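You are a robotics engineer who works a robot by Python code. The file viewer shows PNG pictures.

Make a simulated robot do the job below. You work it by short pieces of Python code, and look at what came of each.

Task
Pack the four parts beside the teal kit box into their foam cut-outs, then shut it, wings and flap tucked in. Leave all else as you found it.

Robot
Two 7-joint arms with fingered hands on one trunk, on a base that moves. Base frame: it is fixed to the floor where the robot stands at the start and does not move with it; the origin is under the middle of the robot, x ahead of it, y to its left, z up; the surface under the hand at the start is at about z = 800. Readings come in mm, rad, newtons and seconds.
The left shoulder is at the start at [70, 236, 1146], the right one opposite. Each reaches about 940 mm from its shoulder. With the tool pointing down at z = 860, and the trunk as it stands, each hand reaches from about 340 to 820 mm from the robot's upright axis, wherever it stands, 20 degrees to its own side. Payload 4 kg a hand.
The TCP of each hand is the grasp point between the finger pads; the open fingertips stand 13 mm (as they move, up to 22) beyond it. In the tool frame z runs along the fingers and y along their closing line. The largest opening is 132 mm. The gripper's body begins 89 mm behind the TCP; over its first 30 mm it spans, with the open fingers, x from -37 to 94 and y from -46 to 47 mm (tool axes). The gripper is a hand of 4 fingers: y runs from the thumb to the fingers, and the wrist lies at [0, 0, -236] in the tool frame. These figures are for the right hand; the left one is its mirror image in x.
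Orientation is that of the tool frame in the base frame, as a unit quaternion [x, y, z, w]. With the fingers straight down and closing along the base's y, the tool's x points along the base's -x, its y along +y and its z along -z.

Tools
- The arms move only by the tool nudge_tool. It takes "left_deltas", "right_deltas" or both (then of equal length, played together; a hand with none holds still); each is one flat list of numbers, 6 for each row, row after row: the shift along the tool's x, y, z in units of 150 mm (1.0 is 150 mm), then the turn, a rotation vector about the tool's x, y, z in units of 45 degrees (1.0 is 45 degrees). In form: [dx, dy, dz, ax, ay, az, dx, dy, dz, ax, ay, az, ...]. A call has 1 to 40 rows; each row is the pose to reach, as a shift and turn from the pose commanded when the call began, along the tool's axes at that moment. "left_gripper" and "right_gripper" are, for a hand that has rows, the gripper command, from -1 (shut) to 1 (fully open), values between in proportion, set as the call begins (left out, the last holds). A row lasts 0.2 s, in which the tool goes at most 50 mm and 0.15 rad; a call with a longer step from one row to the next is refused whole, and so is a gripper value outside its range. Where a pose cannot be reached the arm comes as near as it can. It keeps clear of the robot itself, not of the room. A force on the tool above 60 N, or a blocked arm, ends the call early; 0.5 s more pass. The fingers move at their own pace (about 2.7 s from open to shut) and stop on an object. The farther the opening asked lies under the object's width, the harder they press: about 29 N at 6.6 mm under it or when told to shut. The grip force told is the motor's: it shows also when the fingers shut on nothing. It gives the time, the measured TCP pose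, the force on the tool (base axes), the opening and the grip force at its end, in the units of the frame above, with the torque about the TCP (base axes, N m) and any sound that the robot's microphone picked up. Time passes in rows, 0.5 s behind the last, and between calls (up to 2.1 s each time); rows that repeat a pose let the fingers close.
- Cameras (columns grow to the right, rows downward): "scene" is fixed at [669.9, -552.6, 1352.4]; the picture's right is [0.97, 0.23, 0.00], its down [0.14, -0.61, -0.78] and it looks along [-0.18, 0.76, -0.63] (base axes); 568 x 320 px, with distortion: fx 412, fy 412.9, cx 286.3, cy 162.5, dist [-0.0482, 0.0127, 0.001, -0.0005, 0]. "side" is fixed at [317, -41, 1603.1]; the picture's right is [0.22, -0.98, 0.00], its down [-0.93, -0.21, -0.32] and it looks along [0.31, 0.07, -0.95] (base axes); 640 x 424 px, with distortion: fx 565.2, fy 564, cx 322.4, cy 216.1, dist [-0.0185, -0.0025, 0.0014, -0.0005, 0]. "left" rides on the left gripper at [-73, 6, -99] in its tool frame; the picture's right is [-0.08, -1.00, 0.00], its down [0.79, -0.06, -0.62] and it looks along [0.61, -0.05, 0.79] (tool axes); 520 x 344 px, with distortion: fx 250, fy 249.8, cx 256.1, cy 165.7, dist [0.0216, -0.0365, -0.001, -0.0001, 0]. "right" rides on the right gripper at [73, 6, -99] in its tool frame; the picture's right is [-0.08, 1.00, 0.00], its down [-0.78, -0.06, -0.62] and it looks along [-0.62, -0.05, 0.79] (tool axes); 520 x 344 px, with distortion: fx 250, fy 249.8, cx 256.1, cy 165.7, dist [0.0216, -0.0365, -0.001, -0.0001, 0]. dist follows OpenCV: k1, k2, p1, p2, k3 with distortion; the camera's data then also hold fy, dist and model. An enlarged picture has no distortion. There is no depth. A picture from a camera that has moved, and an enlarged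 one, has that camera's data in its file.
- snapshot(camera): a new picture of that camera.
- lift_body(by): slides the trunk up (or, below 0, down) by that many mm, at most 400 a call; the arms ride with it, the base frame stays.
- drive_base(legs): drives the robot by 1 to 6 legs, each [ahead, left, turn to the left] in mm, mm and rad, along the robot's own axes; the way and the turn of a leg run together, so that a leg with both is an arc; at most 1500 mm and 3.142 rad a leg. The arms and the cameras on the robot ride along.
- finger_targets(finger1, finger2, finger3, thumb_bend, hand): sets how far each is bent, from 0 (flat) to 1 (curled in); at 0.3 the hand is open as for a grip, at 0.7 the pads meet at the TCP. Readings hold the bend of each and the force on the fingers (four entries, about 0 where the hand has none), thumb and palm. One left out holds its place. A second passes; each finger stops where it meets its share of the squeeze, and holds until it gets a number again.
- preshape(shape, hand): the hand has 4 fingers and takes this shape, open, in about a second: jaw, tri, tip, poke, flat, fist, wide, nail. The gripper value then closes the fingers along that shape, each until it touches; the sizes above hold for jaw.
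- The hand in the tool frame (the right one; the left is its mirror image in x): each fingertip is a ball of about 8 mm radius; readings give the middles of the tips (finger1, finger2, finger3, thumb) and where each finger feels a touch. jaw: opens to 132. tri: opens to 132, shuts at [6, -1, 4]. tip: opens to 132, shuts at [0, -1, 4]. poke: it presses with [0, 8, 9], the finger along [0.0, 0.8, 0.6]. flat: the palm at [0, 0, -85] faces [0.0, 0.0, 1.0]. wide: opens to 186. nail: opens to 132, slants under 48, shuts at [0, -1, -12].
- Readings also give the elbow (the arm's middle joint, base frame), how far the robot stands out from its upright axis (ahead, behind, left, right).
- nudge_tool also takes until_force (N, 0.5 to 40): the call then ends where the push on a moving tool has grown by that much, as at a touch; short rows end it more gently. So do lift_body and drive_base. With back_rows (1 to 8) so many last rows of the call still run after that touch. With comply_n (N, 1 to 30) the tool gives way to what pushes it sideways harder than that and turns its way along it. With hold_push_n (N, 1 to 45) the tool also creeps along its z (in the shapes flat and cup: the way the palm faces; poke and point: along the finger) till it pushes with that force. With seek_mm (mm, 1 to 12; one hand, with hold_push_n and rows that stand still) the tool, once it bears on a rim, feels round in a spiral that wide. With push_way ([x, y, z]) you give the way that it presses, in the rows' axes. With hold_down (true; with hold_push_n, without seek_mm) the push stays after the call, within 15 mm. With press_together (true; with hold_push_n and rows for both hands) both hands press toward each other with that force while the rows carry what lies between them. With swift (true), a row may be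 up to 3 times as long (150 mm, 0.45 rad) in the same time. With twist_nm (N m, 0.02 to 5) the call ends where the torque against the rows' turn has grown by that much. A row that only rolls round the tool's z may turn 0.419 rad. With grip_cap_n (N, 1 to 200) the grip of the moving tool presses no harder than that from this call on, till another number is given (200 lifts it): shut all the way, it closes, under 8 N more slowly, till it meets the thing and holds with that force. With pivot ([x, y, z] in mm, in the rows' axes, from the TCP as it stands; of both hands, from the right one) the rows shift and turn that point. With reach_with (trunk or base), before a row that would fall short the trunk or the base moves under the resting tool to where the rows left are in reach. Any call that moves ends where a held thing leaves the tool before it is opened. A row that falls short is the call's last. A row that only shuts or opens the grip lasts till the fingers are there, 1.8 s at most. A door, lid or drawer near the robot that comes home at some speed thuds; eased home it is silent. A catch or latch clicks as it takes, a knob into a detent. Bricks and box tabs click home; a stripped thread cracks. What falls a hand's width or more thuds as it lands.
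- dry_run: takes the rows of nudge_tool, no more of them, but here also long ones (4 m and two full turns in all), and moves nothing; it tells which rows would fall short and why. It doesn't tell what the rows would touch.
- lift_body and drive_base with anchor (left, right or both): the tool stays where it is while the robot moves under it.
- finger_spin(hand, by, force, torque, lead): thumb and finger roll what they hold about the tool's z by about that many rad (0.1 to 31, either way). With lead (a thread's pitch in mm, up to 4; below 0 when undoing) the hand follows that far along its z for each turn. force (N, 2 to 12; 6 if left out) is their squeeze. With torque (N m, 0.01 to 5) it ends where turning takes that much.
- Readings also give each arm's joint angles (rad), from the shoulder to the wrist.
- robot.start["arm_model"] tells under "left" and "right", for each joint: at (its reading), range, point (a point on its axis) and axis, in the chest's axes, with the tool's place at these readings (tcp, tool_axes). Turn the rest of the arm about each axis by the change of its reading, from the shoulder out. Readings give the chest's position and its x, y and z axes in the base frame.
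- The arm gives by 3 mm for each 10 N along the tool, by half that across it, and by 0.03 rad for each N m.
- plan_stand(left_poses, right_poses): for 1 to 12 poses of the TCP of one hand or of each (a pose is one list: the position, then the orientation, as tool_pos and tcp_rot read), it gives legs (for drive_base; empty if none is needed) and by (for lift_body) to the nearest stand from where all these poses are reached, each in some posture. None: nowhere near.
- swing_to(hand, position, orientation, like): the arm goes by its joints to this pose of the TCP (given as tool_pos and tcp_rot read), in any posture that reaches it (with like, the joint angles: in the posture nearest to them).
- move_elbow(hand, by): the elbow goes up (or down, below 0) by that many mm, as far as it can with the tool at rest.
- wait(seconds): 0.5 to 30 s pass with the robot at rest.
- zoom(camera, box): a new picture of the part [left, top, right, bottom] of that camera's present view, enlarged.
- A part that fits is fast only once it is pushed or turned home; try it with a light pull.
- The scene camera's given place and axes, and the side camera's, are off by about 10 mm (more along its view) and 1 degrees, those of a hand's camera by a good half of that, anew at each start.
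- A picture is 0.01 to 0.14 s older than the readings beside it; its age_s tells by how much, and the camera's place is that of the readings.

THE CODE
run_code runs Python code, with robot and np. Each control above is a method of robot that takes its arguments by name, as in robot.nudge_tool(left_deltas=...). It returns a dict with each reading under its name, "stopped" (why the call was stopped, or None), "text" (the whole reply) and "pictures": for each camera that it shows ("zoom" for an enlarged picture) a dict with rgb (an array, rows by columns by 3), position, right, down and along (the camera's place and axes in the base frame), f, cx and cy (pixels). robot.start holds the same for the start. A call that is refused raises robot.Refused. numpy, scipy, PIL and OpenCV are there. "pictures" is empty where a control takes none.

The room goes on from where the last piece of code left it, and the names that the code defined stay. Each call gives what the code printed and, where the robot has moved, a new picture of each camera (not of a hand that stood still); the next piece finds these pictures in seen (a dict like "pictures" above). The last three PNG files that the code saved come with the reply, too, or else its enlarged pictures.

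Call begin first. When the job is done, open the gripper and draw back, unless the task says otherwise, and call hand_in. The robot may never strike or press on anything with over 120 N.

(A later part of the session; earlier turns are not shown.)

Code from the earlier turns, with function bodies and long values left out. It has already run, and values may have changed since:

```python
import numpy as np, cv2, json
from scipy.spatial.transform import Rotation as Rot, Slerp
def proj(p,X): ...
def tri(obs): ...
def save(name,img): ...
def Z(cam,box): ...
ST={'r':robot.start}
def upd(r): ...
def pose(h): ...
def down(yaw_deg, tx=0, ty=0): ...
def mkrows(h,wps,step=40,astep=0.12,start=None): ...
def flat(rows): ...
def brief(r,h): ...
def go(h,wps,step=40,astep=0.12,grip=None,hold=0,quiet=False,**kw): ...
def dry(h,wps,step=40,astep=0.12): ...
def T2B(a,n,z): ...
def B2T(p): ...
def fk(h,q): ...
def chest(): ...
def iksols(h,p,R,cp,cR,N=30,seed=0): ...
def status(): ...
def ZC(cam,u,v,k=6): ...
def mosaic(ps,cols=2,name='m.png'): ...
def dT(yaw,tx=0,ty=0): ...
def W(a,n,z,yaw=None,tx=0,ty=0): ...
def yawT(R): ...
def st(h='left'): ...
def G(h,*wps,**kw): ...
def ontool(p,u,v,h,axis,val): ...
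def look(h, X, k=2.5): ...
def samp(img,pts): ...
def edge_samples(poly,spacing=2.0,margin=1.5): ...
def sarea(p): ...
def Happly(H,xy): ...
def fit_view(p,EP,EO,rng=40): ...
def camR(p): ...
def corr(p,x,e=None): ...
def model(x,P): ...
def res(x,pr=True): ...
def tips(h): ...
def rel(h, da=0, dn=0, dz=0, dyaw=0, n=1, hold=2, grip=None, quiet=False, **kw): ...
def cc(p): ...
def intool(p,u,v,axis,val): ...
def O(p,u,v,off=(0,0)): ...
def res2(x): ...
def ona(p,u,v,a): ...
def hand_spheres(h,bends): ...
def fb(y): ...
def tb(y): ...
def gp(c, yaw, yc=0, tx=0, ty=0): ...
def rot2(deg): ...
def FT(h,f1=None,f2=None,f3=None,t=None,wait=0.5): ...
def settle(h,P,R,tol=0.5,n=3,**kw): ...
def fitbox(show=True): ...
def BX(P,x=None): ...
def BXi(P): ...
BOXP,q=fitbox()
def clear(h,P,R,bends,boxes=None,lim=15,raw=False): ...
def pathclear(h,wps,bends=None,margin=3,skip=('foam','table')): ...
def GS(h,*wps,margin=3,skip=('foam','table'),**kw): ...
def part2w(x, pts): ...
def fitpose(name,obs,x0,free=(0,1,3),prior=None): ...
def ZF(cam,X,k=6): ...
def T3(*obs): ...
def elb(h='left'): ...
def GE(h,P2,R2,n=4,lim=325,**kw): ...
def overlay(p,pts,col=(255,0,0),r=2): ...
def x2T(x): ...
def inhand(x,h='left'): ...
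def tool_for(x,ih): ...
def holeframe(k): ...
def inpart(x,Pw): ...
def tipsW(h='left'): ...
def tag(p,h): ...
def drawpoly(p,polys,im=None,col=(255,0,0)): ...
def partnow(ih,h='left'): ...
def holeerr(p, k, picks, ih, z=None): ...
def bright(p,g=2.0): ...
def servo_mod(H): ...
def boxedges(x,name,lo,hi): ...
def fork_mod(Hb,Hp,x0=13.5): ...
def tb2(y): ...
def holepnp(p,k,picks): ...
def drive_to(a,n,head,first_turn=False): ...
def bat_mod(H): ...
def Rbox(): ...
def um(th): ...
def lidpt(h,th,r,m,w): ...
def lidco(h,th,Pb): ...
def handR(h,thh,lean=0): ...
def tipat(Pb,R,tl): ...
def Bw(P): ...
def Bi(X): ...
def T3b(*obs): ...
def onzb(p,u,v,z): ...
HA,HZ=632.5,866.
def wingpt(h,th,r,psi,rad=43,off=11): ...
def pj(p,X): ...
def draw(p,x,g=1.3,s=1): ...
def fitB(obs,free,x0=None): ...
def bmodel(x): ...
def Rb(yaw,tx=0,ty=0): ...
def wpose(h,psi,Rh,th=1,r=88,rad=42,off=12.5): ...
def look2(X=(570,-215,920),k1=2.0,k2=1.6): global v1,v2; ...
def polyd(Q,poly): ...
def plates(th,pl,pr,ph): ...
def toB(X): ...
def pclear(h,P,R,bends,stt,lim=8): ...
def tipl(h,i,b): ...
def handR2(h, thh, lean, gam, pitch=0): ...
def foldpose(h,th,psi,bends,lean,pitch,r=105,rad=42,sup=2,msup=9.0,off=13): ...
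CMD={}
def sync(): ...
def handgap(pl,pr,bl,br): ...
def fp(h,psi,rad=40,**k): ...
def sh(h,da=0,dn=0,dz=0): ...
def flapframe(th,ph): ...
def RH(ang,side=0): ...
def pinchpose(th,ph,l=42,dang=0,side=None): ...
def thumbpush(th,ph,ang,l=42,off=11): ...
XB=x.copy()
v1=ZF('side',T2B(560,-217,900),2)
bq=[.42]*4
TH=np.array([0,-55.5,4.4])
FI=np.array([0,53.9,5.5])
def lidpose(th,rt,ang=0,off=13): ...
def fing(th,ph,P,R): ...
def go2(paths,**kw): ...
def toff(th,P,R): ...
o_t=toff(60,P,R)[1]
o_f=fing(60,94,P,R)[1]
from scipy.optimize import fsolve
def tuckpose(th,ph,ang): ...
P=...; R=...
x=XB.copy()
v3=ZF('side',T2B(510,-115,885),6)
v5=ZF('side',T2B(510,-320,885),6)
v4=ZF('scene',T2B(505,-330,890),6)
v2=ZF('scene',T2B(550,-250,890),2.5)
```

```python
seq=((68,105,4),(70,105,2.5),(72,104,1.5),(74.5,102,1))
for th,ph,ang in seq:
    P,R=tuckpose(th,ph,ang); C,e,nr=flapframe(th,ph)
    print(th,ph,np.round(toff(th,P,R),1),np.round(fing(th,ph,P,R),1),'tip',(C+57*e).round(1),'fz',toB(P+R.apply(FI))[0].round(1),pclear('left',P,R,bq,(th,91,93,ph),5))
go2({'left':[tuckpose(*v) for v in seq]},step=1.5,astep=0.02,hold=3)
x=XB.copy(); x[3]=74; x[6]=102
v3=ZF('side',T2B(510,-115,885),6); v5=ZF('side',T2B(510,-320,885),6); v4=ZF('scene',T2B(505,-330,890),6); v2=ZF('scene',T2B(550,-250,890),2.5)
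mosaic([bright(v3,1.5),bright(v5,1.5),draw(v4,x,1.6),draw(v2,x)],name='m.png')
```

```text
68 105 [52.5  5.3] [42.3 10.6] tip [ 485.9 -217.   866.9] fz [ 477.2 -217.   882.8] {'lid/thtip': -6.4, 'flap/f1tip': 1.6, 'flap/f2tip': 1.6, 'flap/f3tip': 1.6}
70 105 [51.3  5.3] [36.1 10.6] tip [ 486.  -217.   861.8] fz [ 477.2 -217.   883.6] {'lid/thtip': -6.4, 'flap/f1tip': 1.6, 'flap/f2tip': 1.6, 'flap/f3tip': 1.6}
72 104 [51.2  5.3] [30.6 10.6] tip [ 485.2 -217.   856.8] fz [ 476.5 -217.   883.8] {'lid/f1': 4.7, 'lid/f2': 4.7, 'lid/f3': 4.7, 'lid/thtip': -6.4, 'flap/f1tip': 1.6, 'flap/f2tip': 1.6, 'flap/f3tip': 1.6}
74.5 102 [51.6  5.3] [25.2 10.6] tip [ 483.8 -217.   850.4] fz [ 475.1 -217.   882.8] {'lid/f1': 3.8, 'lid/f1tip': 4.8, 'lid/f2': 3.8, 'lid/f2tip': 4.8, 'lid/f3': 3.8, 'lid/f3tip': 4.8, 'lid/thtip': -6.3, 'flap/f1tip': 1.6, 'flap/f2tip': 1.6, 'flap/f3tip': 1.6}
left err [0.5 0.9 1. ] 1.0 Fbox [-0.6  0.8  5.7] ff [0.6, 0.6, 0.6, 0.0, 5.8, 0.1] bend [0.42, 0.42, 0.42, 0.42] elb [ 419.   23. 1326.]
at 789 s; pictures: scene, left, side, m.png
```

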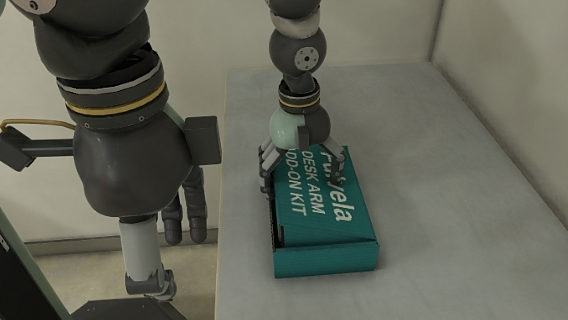

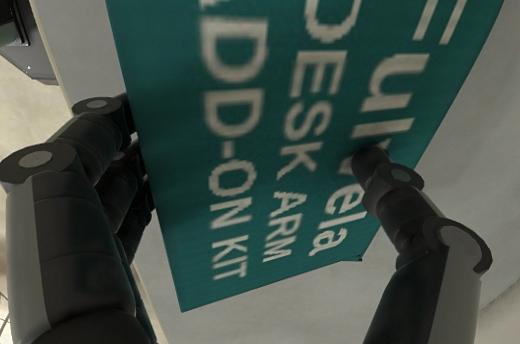

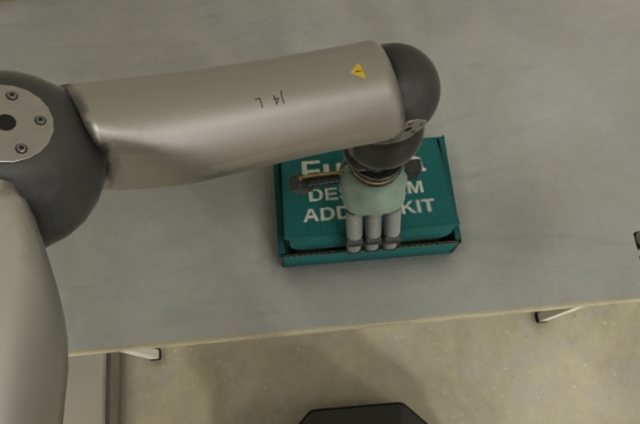

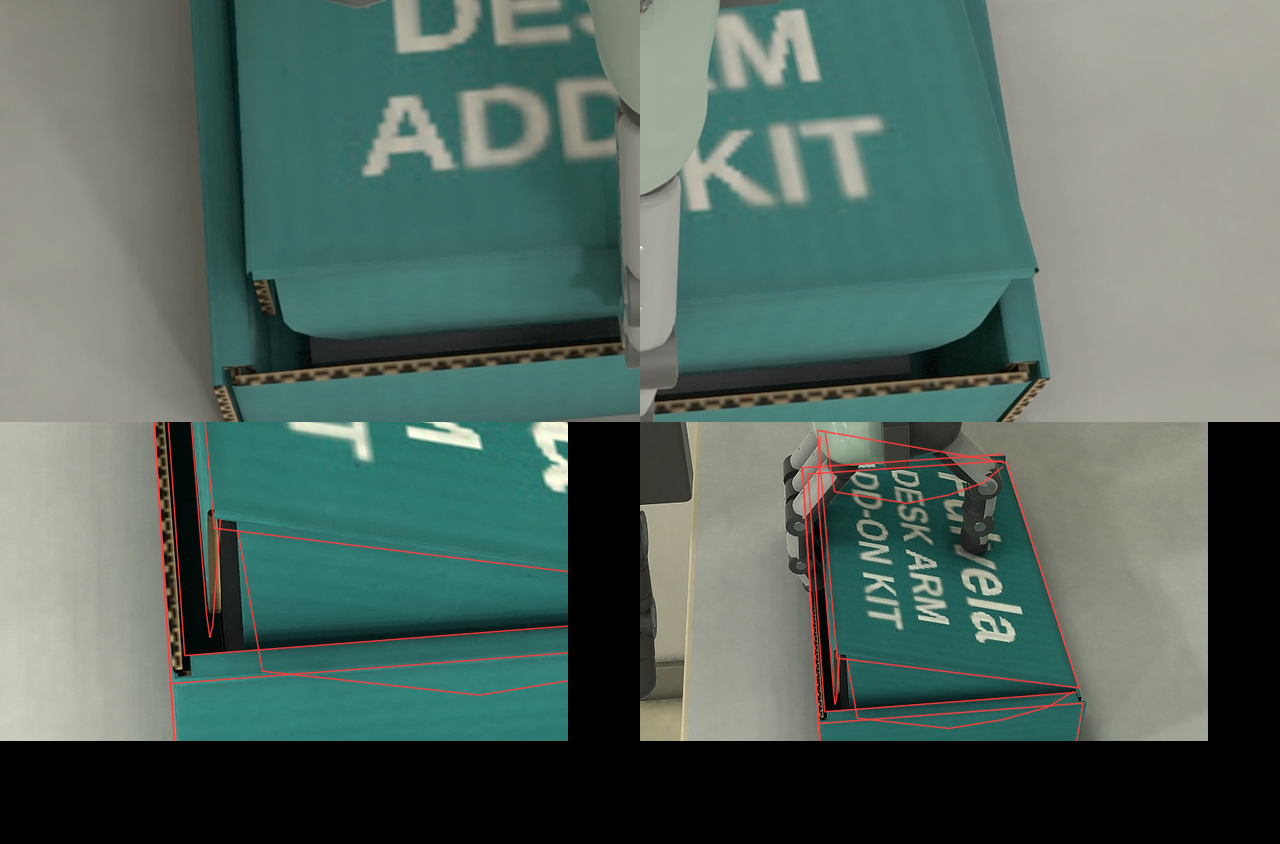

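```python
P,R=CMD['left']; Tt=P+R.apply(TH)
TH2=np.array([0,-72.3,4.0])
go2({'left':[(Tt-R.apply(TH2),R)]},step=4.5,hold=4,grips={'left':0.9})
print(ST['r']['left_fingertips'])
x=XB.copy(); x[3]=74; x[6]=96
v3=ZF('side',T2B(510,-115,885),6); v5=ZF('side',T2B(510,-320,885),6); v4=ZF('scene',T2B(505,-330,890),6); v2=ZF('scene',T2B(550,-250,890),2.5)
mosaic([bright(v3,1.5),bright(v5,1.5),draw(v4,x,1.6),draw(v2,x)],name='m.png')
```

```text
left err [ 1.5 -0.1  0.5] 0.9 Fbox [3.5 0.7 3.2] ff [0.0, 0.0, 0.1, 0.0, 4.2, 0.1] bend [0.32, 0.32, 0.32, 0.32] elb [ 422.   30. 1326.]
[[-22.4, 70.9, 4.7], [-0.2, 71.9, 5.4], [22.5, 71.2, 4.3], [-0.8, -74.4, 3.1]]
at 791 s; pictures: scene, left, side, m.png
```

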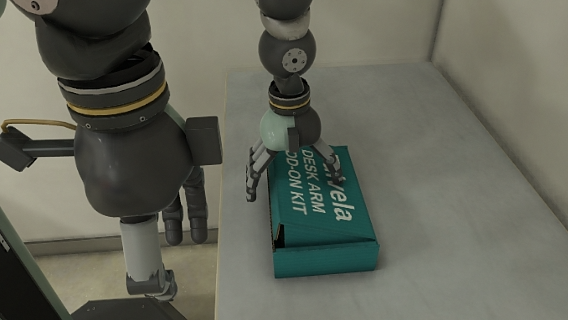

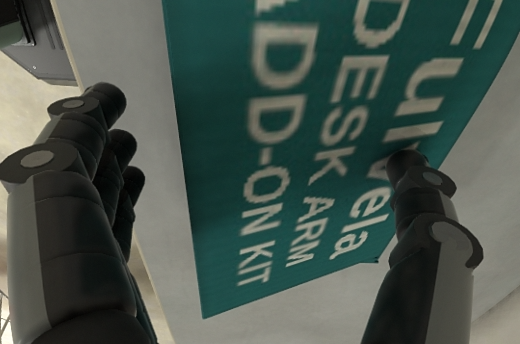

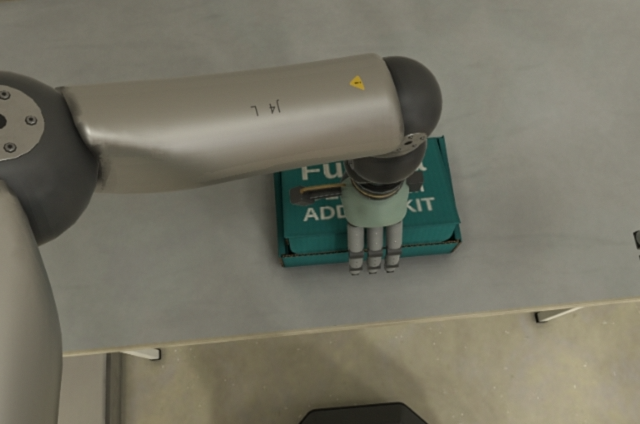

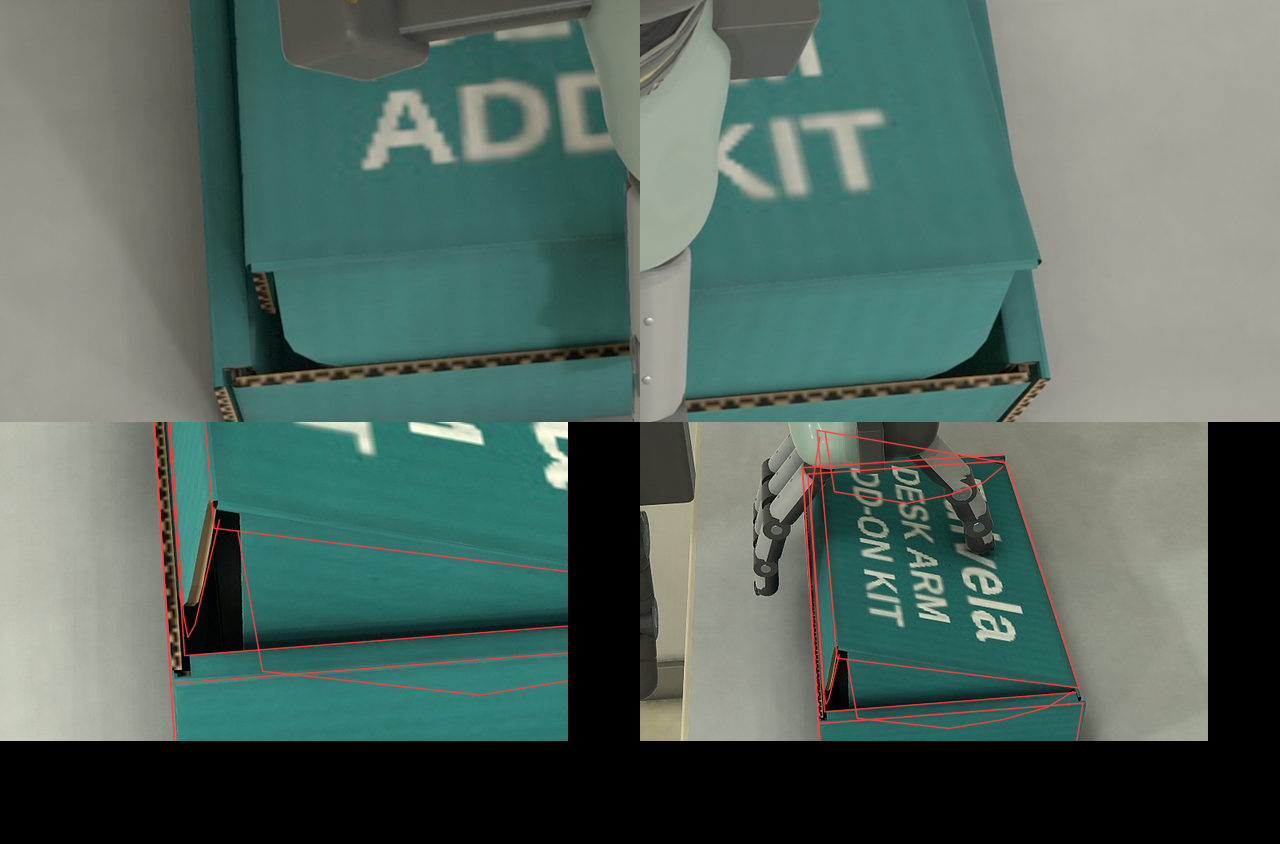

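```python
def thumblid(th,rt,off=None,R=R):
    u,mm=um(th); return (Bw(np.array([HA,-217,HZ])+rt*u-(1+(o_t if off is None else off))*mm)-R.apply(TH2),R)
for th in (79,83,87):
    go2({'left':[thumblid(th,51)]},step=1.5,hold=2)
    if np.linalg.norm(ST['r']['left_force'])>11: break
x=XB.copy(); x[3]=84; x[6]=92
v3=ZF('side',T2B(510,-115,875),6); v5=ZF('side',T2B(510,-320,875),6); v4=ZF('scene',T2B(505,-330,870),6); v2=ZF('scene',T2B(550,-250,890),2.5)
mosaic([bright(v3,1.5),bright(v5,1.5),draw(v4,x,1.6),draw(v2,x)],name='m.png')
```

```text
left err [1.  0.1 0.4] 0.9 Fbox [ 3.1 -0.9  3.7] ff [0.1, 0.0, 0.0, 0.1, 3.5, 0.1] bend [0.32, 0.32, 0.32, 0.32] elb [ 423.   32. 1323.]
left err [0.6 0.6 2. ] 0.8 Fbox [ 1.  -0.4  3.1] ff [0.0, 0.1, 0.0, 0.1, 3.6, 0.0] bend [0.32, 0.32, 0.32, 0.32] elb [ 423.   30. 1322.]
left err [2.2 0.1 0.9] 0.8 Fbox [ 1.9 -0.3  3.5] ff [0.0, 0.0, 0.0, 0.0, 3.5, 0.0] bend [0.32, 0.32, 0.32, 0.32] elb [ 424.   30. 1318.]
at 794 s; pictures: scene, left, side, m.png
```

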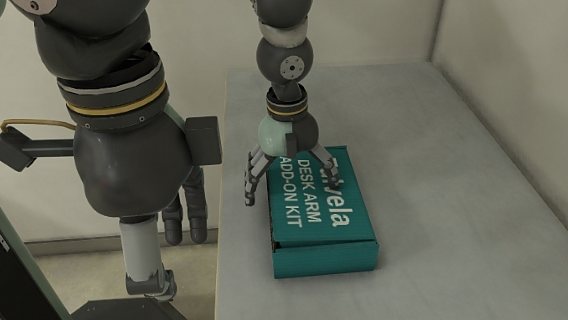

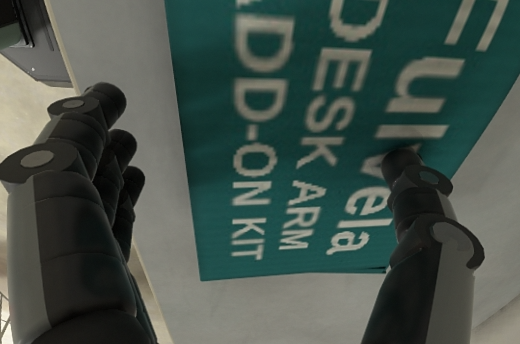

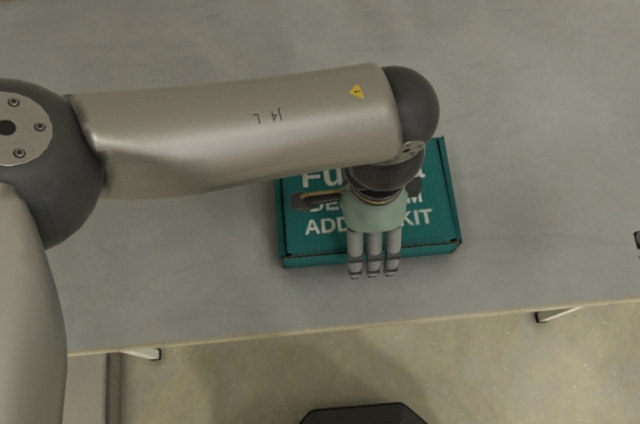

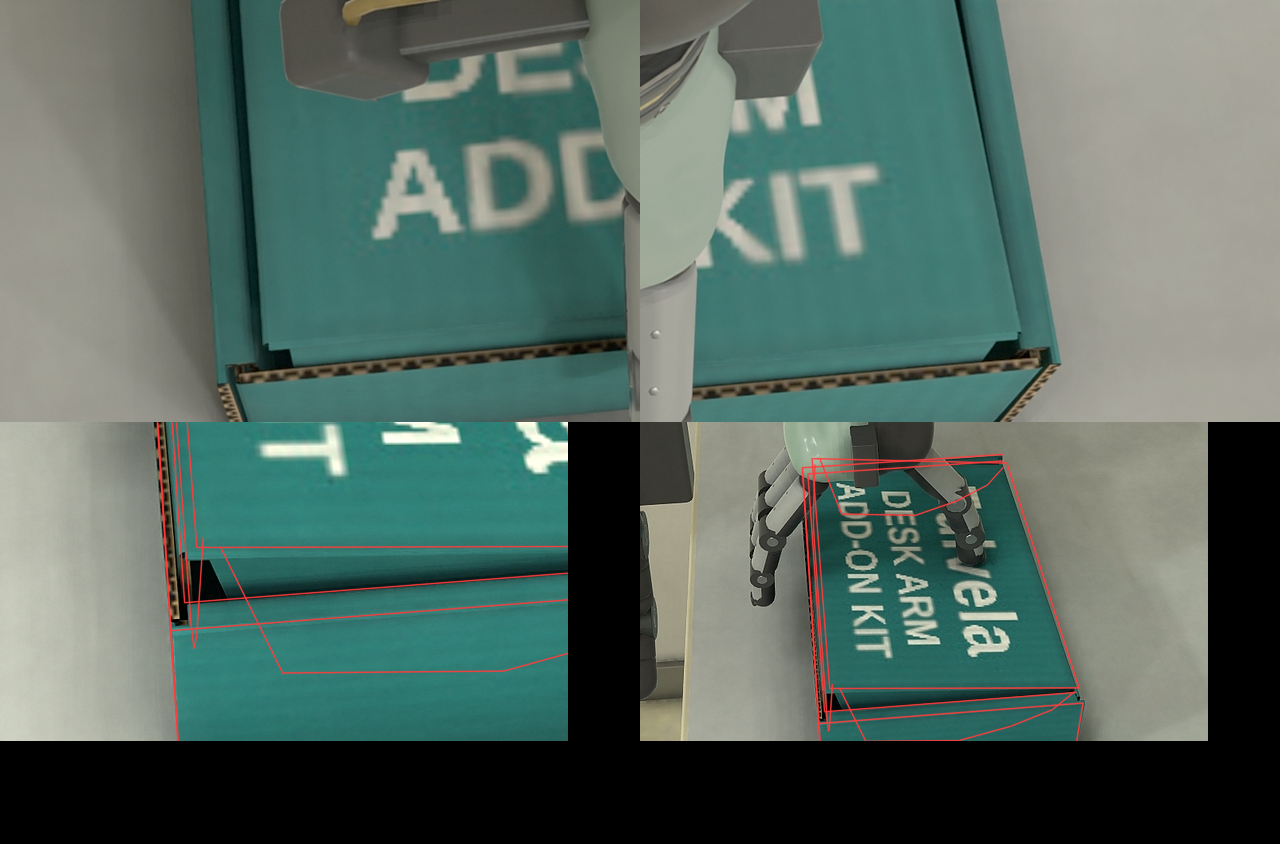

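```python
for th in (90,93,96,99):
    r=go2({'left':[thumblid(th,51)]},step=1.5,hold=2)
    if np.linalg.norm(r['left_force'])>9: break
print(th, r['text'][-400:])
x=XB.copy(); x[3]=90; x[6]=90
v3=ZF('side',T2B(510,-115,875),6); v5=ZF('side',T2B(510,-320,875),6); v4=ZF('scene',T2B(505,-330,870),6); v2=ZF('scene',T2B(550,-250,890),2.5)
mosaic([bright(v3,1.5),bright(v5,1.5),bright(v4,1.6),bright(v2,1.3)],name='m.png')
```

```text
left err [1.2 0.5 1.4] 0.9 Fbox [0.7 0.3 4. ] ff [0.0, 0.0, 0.1, 0.0, 4.0, 0.0] bend [0.32, 0.32, 0.32, 0.31] elb [ 422.   31. 1317.]
left err [1.  0.6 0.9] 0.8 Fbox [ 0.7 -0.7  3.5] ff [0.0, 0.0, 0.1, 0.0, 4.2, 0.0] bend [0.32, 0.32, 0.32, 0.32] elb [ 421.   27. 1312.]
left err [1.3 0.3 3.1] 1.5 Fbox [-0.7  0.8  9. ] ff [0.1, 0.0, 0.1, 0.0, 8.7, 0.1] bend [0.32, 0.32, 0.32, 0.32] elb [ 424.   29. 1316.]
96 6, -1.381, 0.19, 1.222]
right_elbow: [447.3, -626.4, 1431.0]
left joints allow a turn about the tool's z of: [3.142, -3.316]
trunk travel left (down, up): [-819.0, 121.0]
robot x, y, heading: [65.9, -195.5, 0.306]
stands out: [597.0, 288.0, 312.0, 604.0]
chest position: [67.0, -194.4, 1338.4]
chest axes: [[0.9547, 0.2974, -0.0024], [-0.2974, 0.9547, 0.0013], [0.0027, -0.0005, 1.0]]
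stops so far: 1
at 797 s; pictures: scene, left, side, m.png
```

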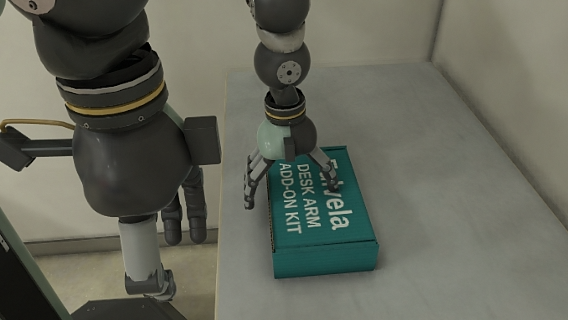

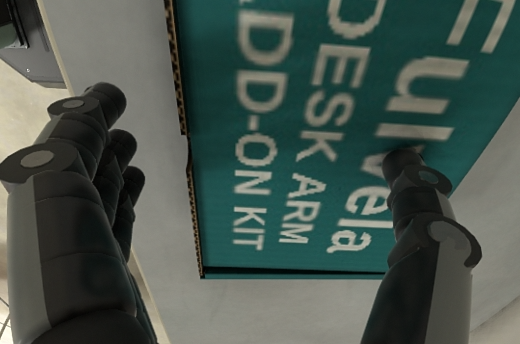

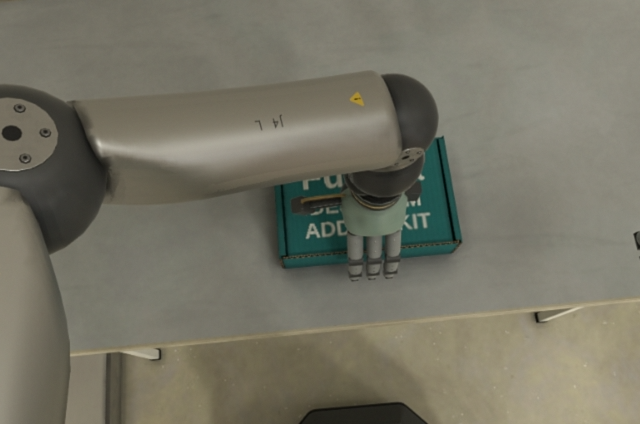

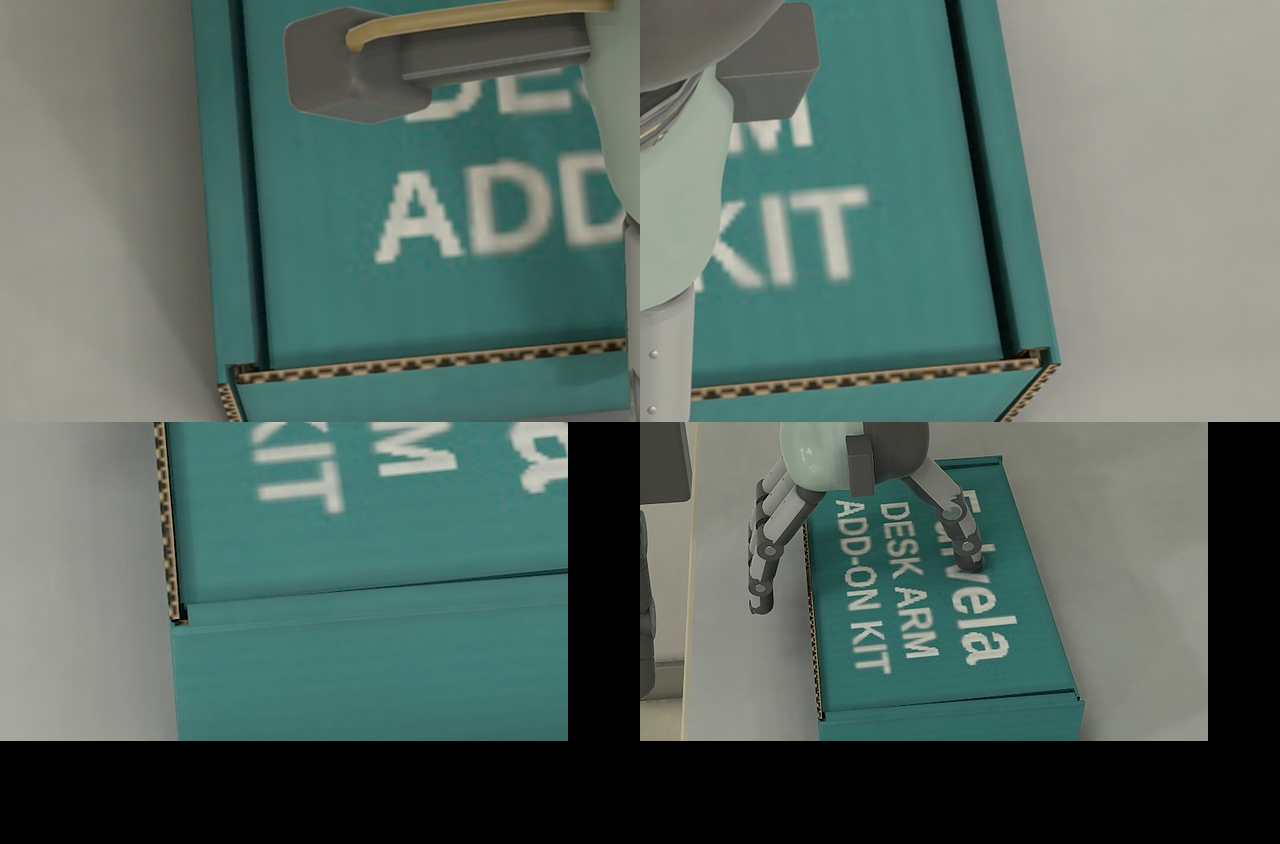

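```python
for th in (91,87,83):
    r=go2({'left':[thumblid(th,51)]},step=1.5,hold=2)
x=XB.copy(); x[3]=90; x[6]=90
v3=ZF('side',T2B(510,-115,875),6); v5=ZF('side',T2B(510,-320,875),6); v4=ZF('scene',T2B(505,-330,870),6); v2=ZF('scene',T2B(550,-250,890),2.5)
mosaic([bright(v3,1.5),bright(v5,1.5),bright(v4,1.6),bright(v2,1.3)],name='m.png')
```

```text
left err [1.3 1.6 1.2] 0.7 Fbox [ 2.1 -1.6  2.4] ff [0.0, 0.0, 0.0, 0.0, 2.5, 0.0] bend [0.32, 0.32, 0.32, 0.32] elb [ 421.   30. 1316.]
left err [-1.2  1.  -1.3] 0.5 Fbox [-0.1  0.8  1.7] ff [0.0, 0.0, 0.0, 0.0, 2.4, 0.0] bend [0.32, 0.32, 0.32, 0.32] elb [ 420.   29. 1318.]
left err [ 0.5  0.8 -0.3] 0.4 Fbox [-0.8 -0.6  2.1] ff [0.1, 0.0, 0.0, 0.0, 1.3, 0.1] bend [0.32, 0.32, 0.32, 0.32] elb [ 420.   29. 1318.]
at 801 s; pictures: scene, left, side, m.png
```

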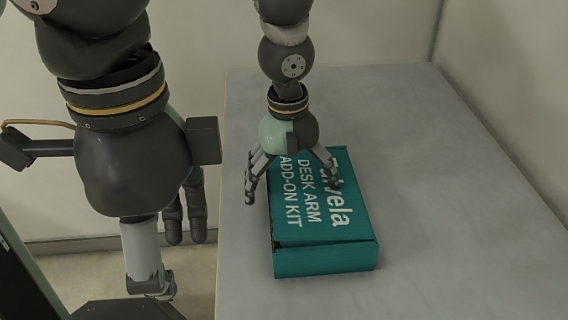

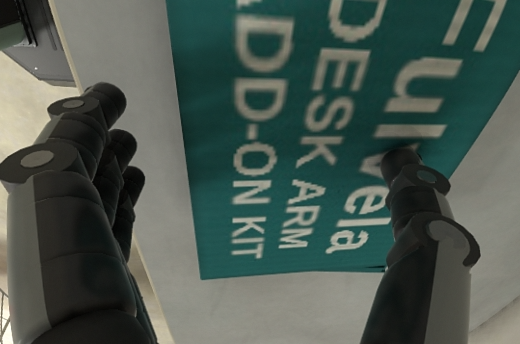

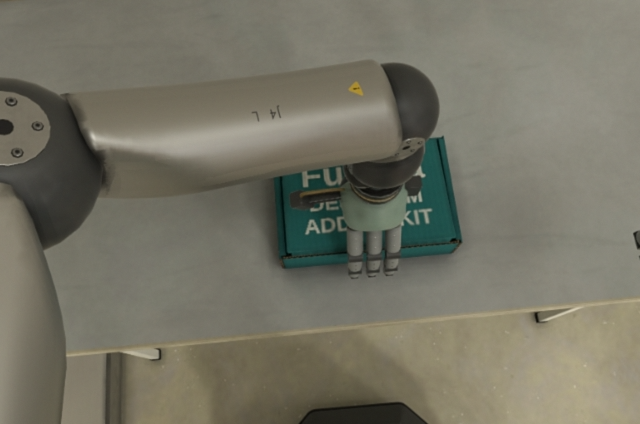

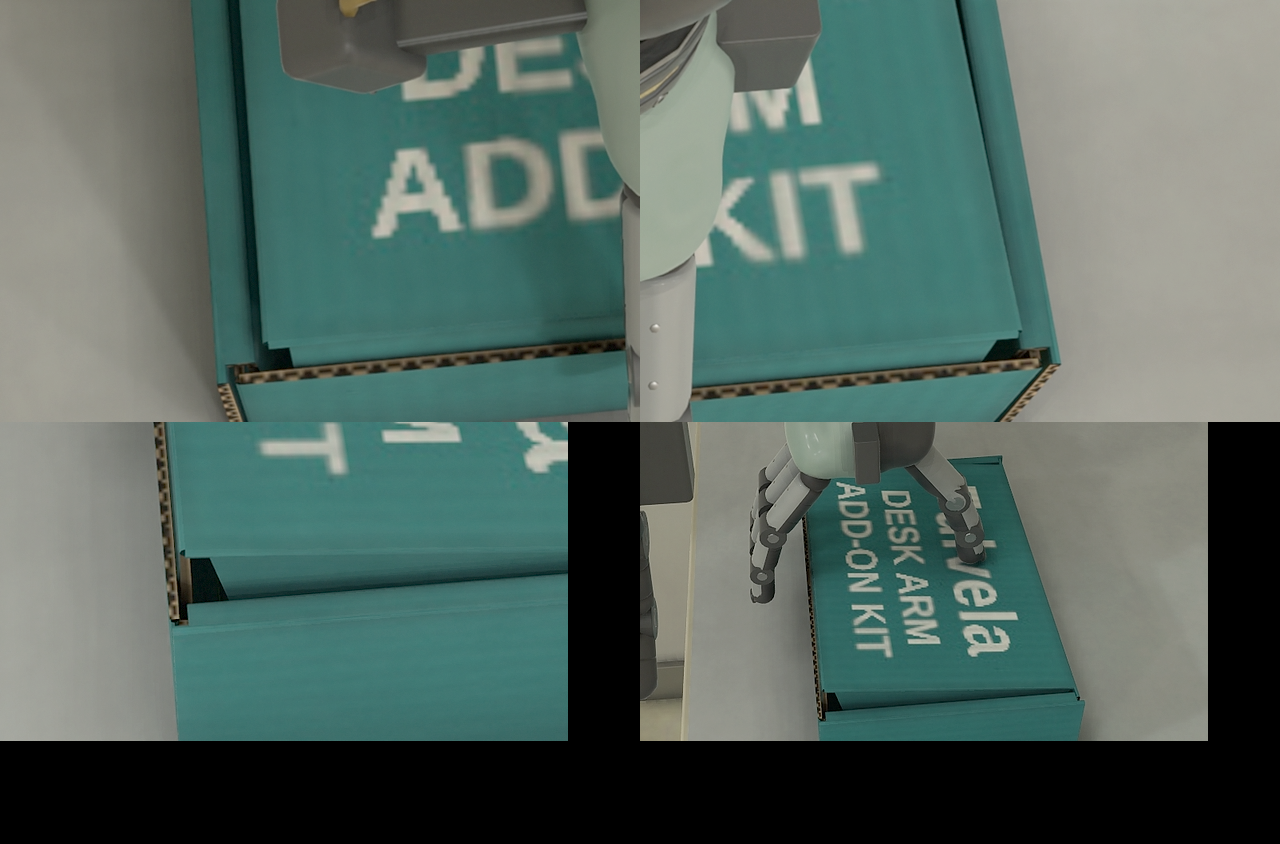

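```python
r=go2({'left':[thumblid(88,51),thumblid(93,51),thumblid(96,51)]},step=1.5,hold=2)
r=go2({'left':[thumblid(91,51)]},step=1.5,hold=2)
for i in range(4):
    r=robot.wait(seconds=8); print(Rbox().inv().apply(r['left_force']).round(2),r['left_finger forces'][4])
upd(r)
for th in (87,83,80,77,74):
    r=go2({'left':[thumblid(th,51)]},step=1.5,hold=2)
    if r['left_finger forces'][4]<0.25: break
x=XB.copy(); x[3]=82; x[6]=92
v4=ZF('scene',T2B(505,-330,870),6); v2=ZF('scene',T2B(550,-250,890),2.5)
mosaic([draw(v4,x,1.6),draw(v2,x,1.3)],name='m.png')
```

```text
left err [0.9 0.6 2.9] 1.3 Fbox [-0.9  1.3  7.1] ff [0.0, 0.0, 0.1, 0.0, 7.8, 0.1] bend [0.32, 0.32, 0.32, 0.32] elb [ 424.   30. 1316.]
left err [-0.9  0.5  1. ] 0.6 Fbox [0.6 0.1 1.6] ff [0.1, 0.1, 0.0, 0.1, 1.9, 0.0] bend [0.32, 0.32, 0.32, 0.32] elb [ 424.   29. 1319.]
[-0.22 -0.04  1.7 ] 1.9
[ 0.05 -0.85  3.  ] 2.4
[-0.07  0.13  1.6 ] 2.0
[0.15 0.48 1.5 ] 2.0
left err [ 0.2  0.8 -1.1] 0.5 Fbox [-0.1  0.1  0.8] ff [0.0, 0.0, 0.1, 0.1, 1.4, 0.0] bend [0.32, 0.32, 0.32, 0.32] elb [ 420.   27. 1318.]
left err [-0.3  1.7  0.4] 0.4 Fbox [-0.2 -0.8  1.1] ff [0.0, 0.0, 0.0, 0.0, 0.9, 0.1] bend [0.32, 0.32, 0.32, 0.32] elb [ 423.   29. 1325.]
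left err [ 2.   1.4 -2.4] 0.3 Fbox [ 0.   0.1 -0.2] ff [0.0, 0.0, 0.0, 0.1, 0.1, 0.0] bend [0.32, 0.32, 0.32, 0.32] elb [ 423.   32. 1322.]
at 840 s; pictures: scene, side, m.png
```

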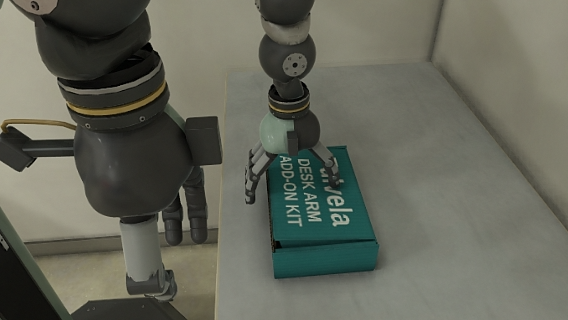

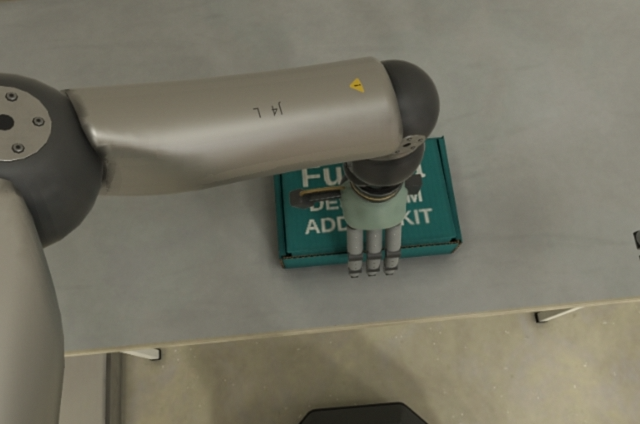

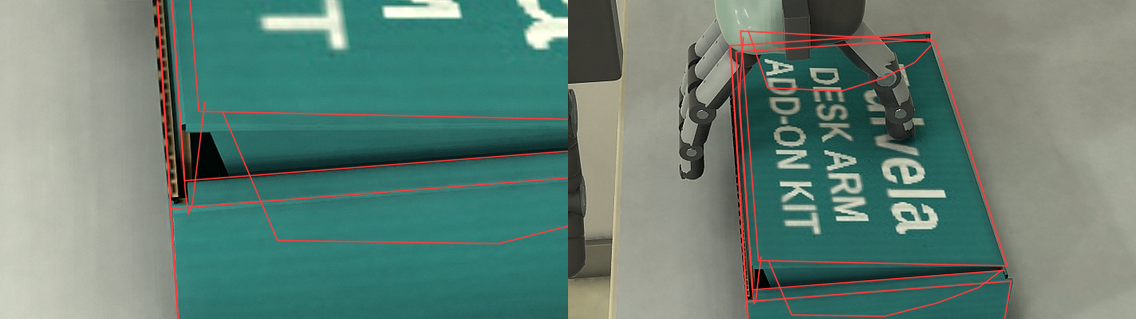

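```python
go2({'left':[sh('left',0,0,25)]},step=8,hold=3,grips={'left':1.0})
print(ST['r']['left_fingertips'])
v3=ZF('side',T2B(490,-115,865),6); v5=ZF('side',T2B(490,-320,865),6); v4=ZF('scene',T2B(505,-330,860),6); v2=ZF('scene',T2B(620,-330,860),6)
x=XB.copy(); x[3]=85; x[6]=93
mosaic([draw(v3,x,1.5),draw(v5,x,1.5),draw(v4,x,1.6),draw(v2,x,1.6)],name='m.png')
mosaic([bright(v3,1.5),bright(v5,1.5),bright(v4,1.6),bright(v2,1.6)],name='m2.png')
```

```text
left err [-0.5  1.  -0.2] 0.2 Fbox [-0.2  0.1  0. ] ff [0.0, 0.1, 0.0, 0.1, 0.1, 0.1] bend [0.3, 0.3, 0.3, 0.29] elb [ 425.   40. 1339.]
[[-22.7, 73.9, 5.1], [-0.2, 74.4, 4.8], [22.3, 74.2, 5.0], [0.1, -75.9, 4.1]]
at 842 s; pictures: scene, left, side, m.png, m2.png
```

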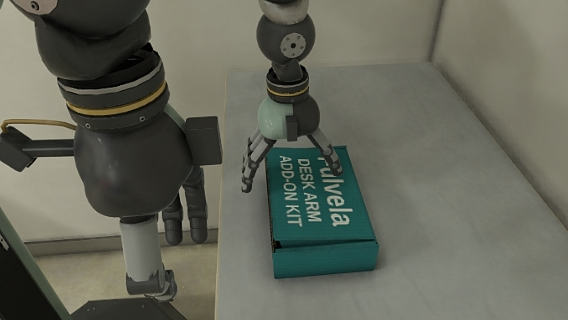

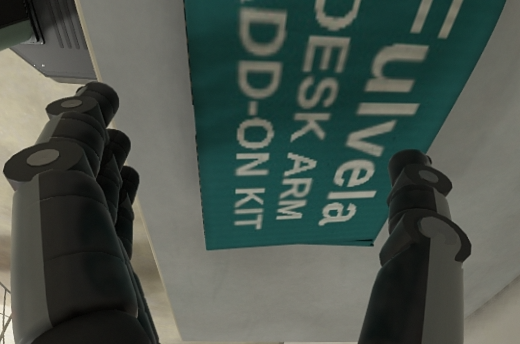

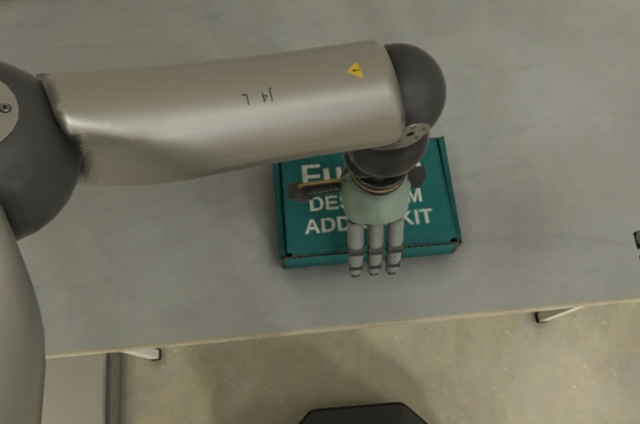

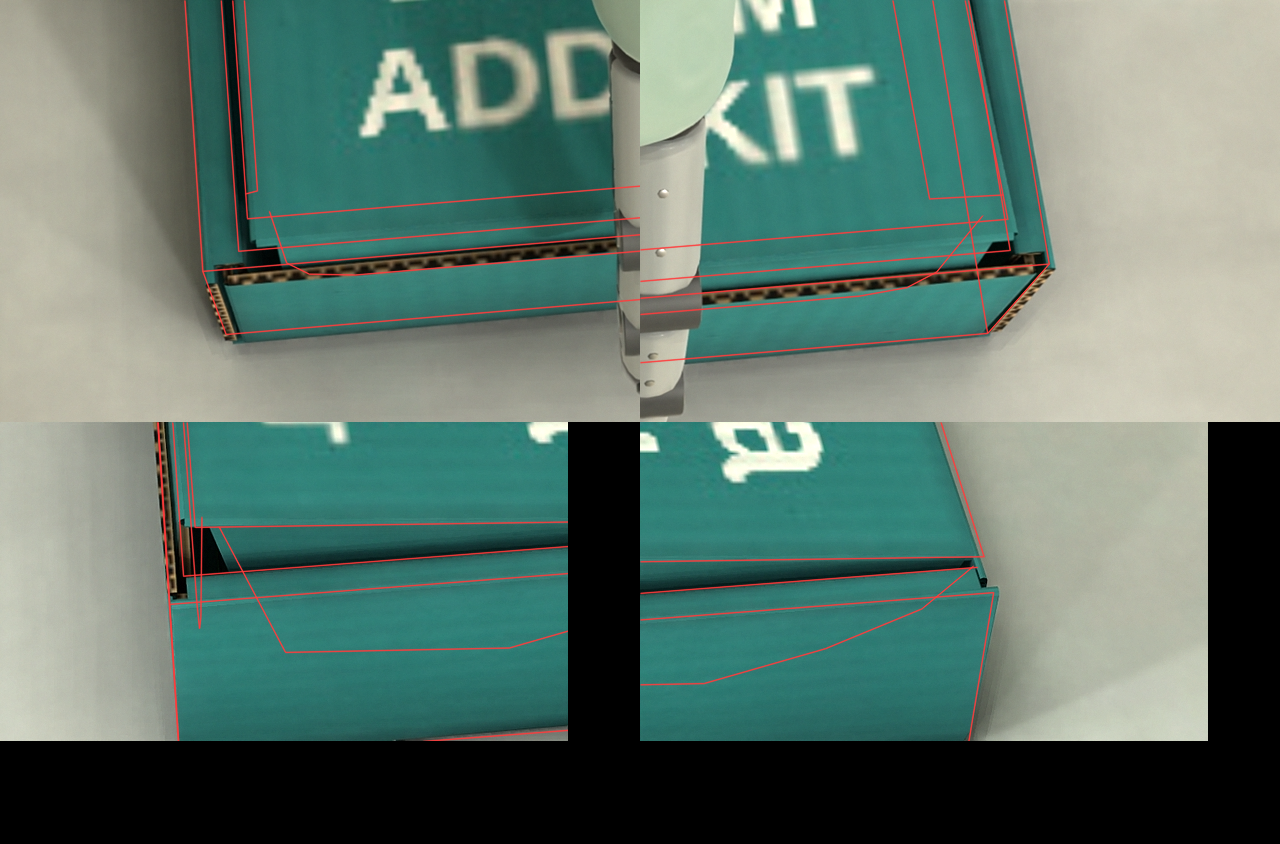

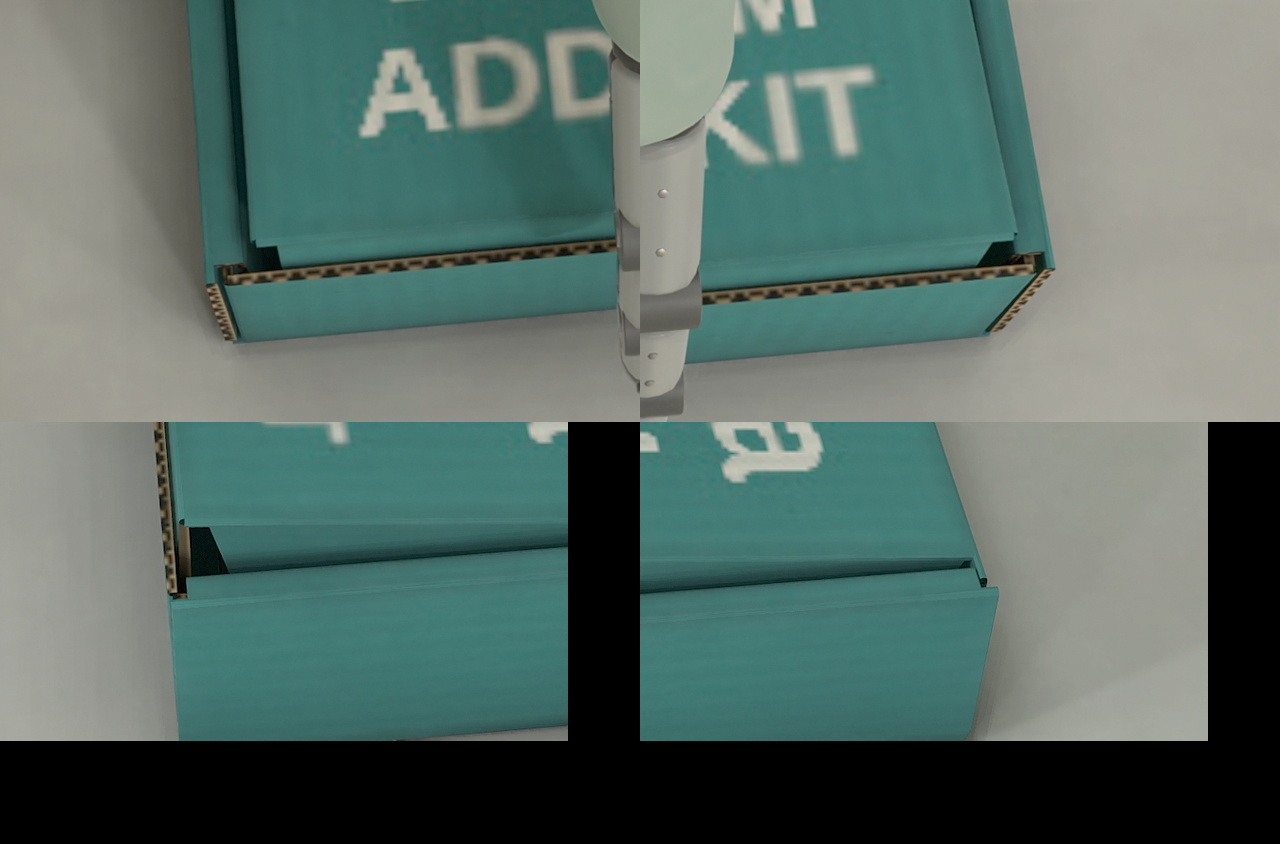

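```python
x=fitB([(v3,'FLt',(207,286)),(v5,'FRt',(415,268)),(v4,'FRt',(170,178)),(v3,'FLb',(233,342)),(v5,'FRb',(351,334)),(v2,'BRt',(357,167))],[0,1,2],x)
XB=x.copy(); BOXP[:]=x[:3]
print('lid corner',T3b((v5,376,235),(v4,183,99)))
print('wall corner',T3b((v5,415,268),(v4,170,178)))
print('wall inner corner',T3b((v5,379,253),(v4,187,155)))
print('flap root R',T3b((v5,351,242),(v4,186,105)))
```

```text
x [ 2.7  3.2  0.  85.  91.  93.  93. ] res [ 0.2 -3.2 -2.3 -4.5 -1.3  7.  -2.8  3.  -0.2 -1.1 -5.   0.5]
lid corner (array([ 476.57 , -330.587,  881.986]), '0.95 0.95')
wall corner (array([ 471.957, -342.457,  866.767]), '1.01 1.01')
wall inner corner (array([ 476.599, -335.044,  865.875]), '1.06 1.06')
flap root R (array([ 477.346, -326.586,  874.908]), '0.94 0.94')
at 842 s; pictures: none, as the robot has not moved
```

```python
TH3=np.array([0,-75.9,4.1]); FI3=np.array([0,74.2,5.0])
def fingpose(a,z,ang):
    R=RH(ang,0); return (Bw([a,-217,z])-R.apply(FI3),R)
go2({'left':[fingpose(461,900,2.3),fingpose(461,874,2.3)]},step=6,hold=2)
go2({'left':[fingpose(469.5,874,2.3)]},step=2,hold=2)
go2({'left':[fingpose(469.5,874,-0.8)]},step=2,astep=0.015,hold=2)
go2({'left':[fingpose(469.5,874,-0.8)]},hold=4,grips={'left':0.92})
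print(ST['r']['left_fingertips'], [l for l in ST['r']['text'].split('\n') if 'left_touch' in l])
Ph,Rh=CMD['left']
def abouthinge(P,R,d):
    Hh=Bw([HA,-217,HZ]); Q=Rot.from_rotvec(Rbox().apply([0,1,0])*np.radians(d)); return (Hh+Q.apply(P-Hh),Q*R)
print(toB(abouthinge(Ph,Rh,8)[0]),toB(Ph))
go2({'left':[abouthinge(Ph,Rh,d) for d in (4,8)]},step=2,astep=0.015,hold=3)
v4=ZF('scene',T2B(505,-300,880),4); v1=ZF('side',T2B(540,-217,865),2.5)
x=XB.copy(); x[3]=77; x[6]=95
mosaic([draw(v4,x,1.6),draw(v1,x,1.4)],name='m.png')
```

```text
left err [ 0.5  0.9 -1.2] 0.4 Fbox [ 0.7  0.8 -0.2] ff [0.0, 0.0, 0.0, 0.0, 0.0, 0.0] bend [0.3, 0.3, 0.3, 0.29] elb [ 424.   22. 1321.]
left err [-0.1  1.  -0.7] 0.4 Fbox [-1.2  0.8 -0.8] ff [0.3, 0.5, 0.5, 0.0, 0.0, 0.0] bend [0.3, 0.3, 0.29, 0.28] elb [ 423.   20. 1322.]
left err [ 0.6 -0.1  0.7] 0.7 Fbox [-2.1 -0.3  3.3] ff [0.5, 0.8, 0.9, 0.0, 3.4, 0.0] bend [0.3, 0.3, 0.3, 0.3] elb [ 419.   13. 1318.]
left err [-1.2 -0.6  2.5] 1.4 Fbox [-3.7  0.6  7.8] ff [2.3, 2.7, 2.9, 0.0, 9.1, 0.0] bend [0.33, 0.33, 0.33, 0.32] elb [ 420.   14. 1317.]
[[-23.2, 67.7, 6.9], [-0.4, 67.7, 6.5], [22.7, 68.6, 6.1], [0.5, -68.1, 5.7]] ['left_touch: [[-23.9, 61.5, 1.4], [-0.2, 61.8, 0.9], [23.0, 61.7, 1.9], [-1.0, -67.1, 13.0]]']
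[[ 546.291 -217.     890.197]] [[ 543.763 -217.     877.964]]
left err [-0.1  0.4 -7.2] 7.4 Fbox [-1.1 -0.3  0.8] ff [0.0, 0.1, 0.1, 0.1, 0.5, 0.0] bend [0.32, 0.32, 0.32, 0.32] elb [ 420.   12. 1318.]
STOP stopped in row 4 (left hand): the held thing left the tool; the commanded pose is now the measured one
Traceback (most recent call last):
  File "code173", line 13, in <module>
    go2({'left':[abouthinge(Ph,Rh,d) for d in (4,8)]},step=2,astep=0.015,hold=3)
    ~~~^^^^^^^^^^^^^^^^^^^^^^^^^^^^^^^^^^^^^^^^^^^^^^^^^^^^^^^^^^^^^^^^^^^^^^^^^
  File "code159", line 7, in go2
    if 'out of reach' in r['text'] or r['stopped']: sync(); raise RuntimeError('short or stopped')
                                                            ^^^^^^^^^^^^^^^^^^^^^^^^^^^^^^^^^^^^^^
RuntimeError: short or stopped
at 850 s; pictures: scene, left, side
```

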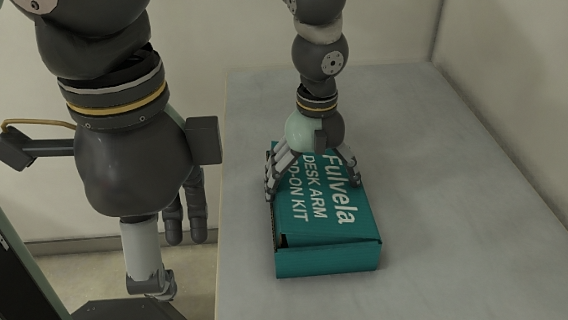

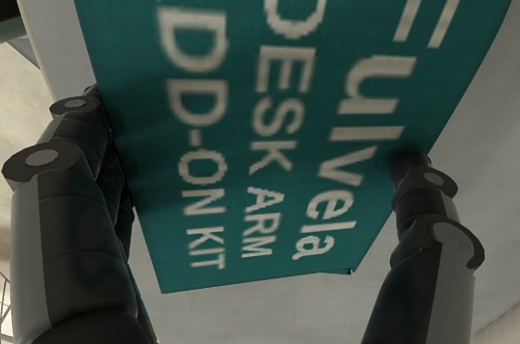

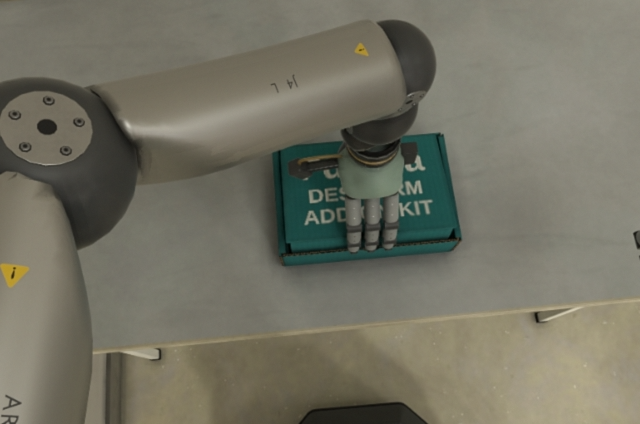

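```python
P,R=pose('left'); r=ST['r']
for t in r['left_fingertips']: print(toB(P+R.apply(t)).round(1))
v4=ZF('scene',T2B(505,-300,880),4); v1=ZF('side',T2B(540,-217,865),2.5); v2=ZF('scene',T2B(560,-280,850),3)
x=XB.copy(); x[3]=78; x[6]=97
mosaic([draw(v4,x,1.6),draw(v1,x,1.4),draw(v2,x,1.4),bright(v2,1.4)],name='m.png')
```

```text
[[ 474.5 -193.9  879.6]]
[[ 475.6 -217.1  879.4]]
[[ 475.3 -240.6  880.1]]
[[ 621.6 -216.6  878.4]]
at 850 s; pictures: m.png
```

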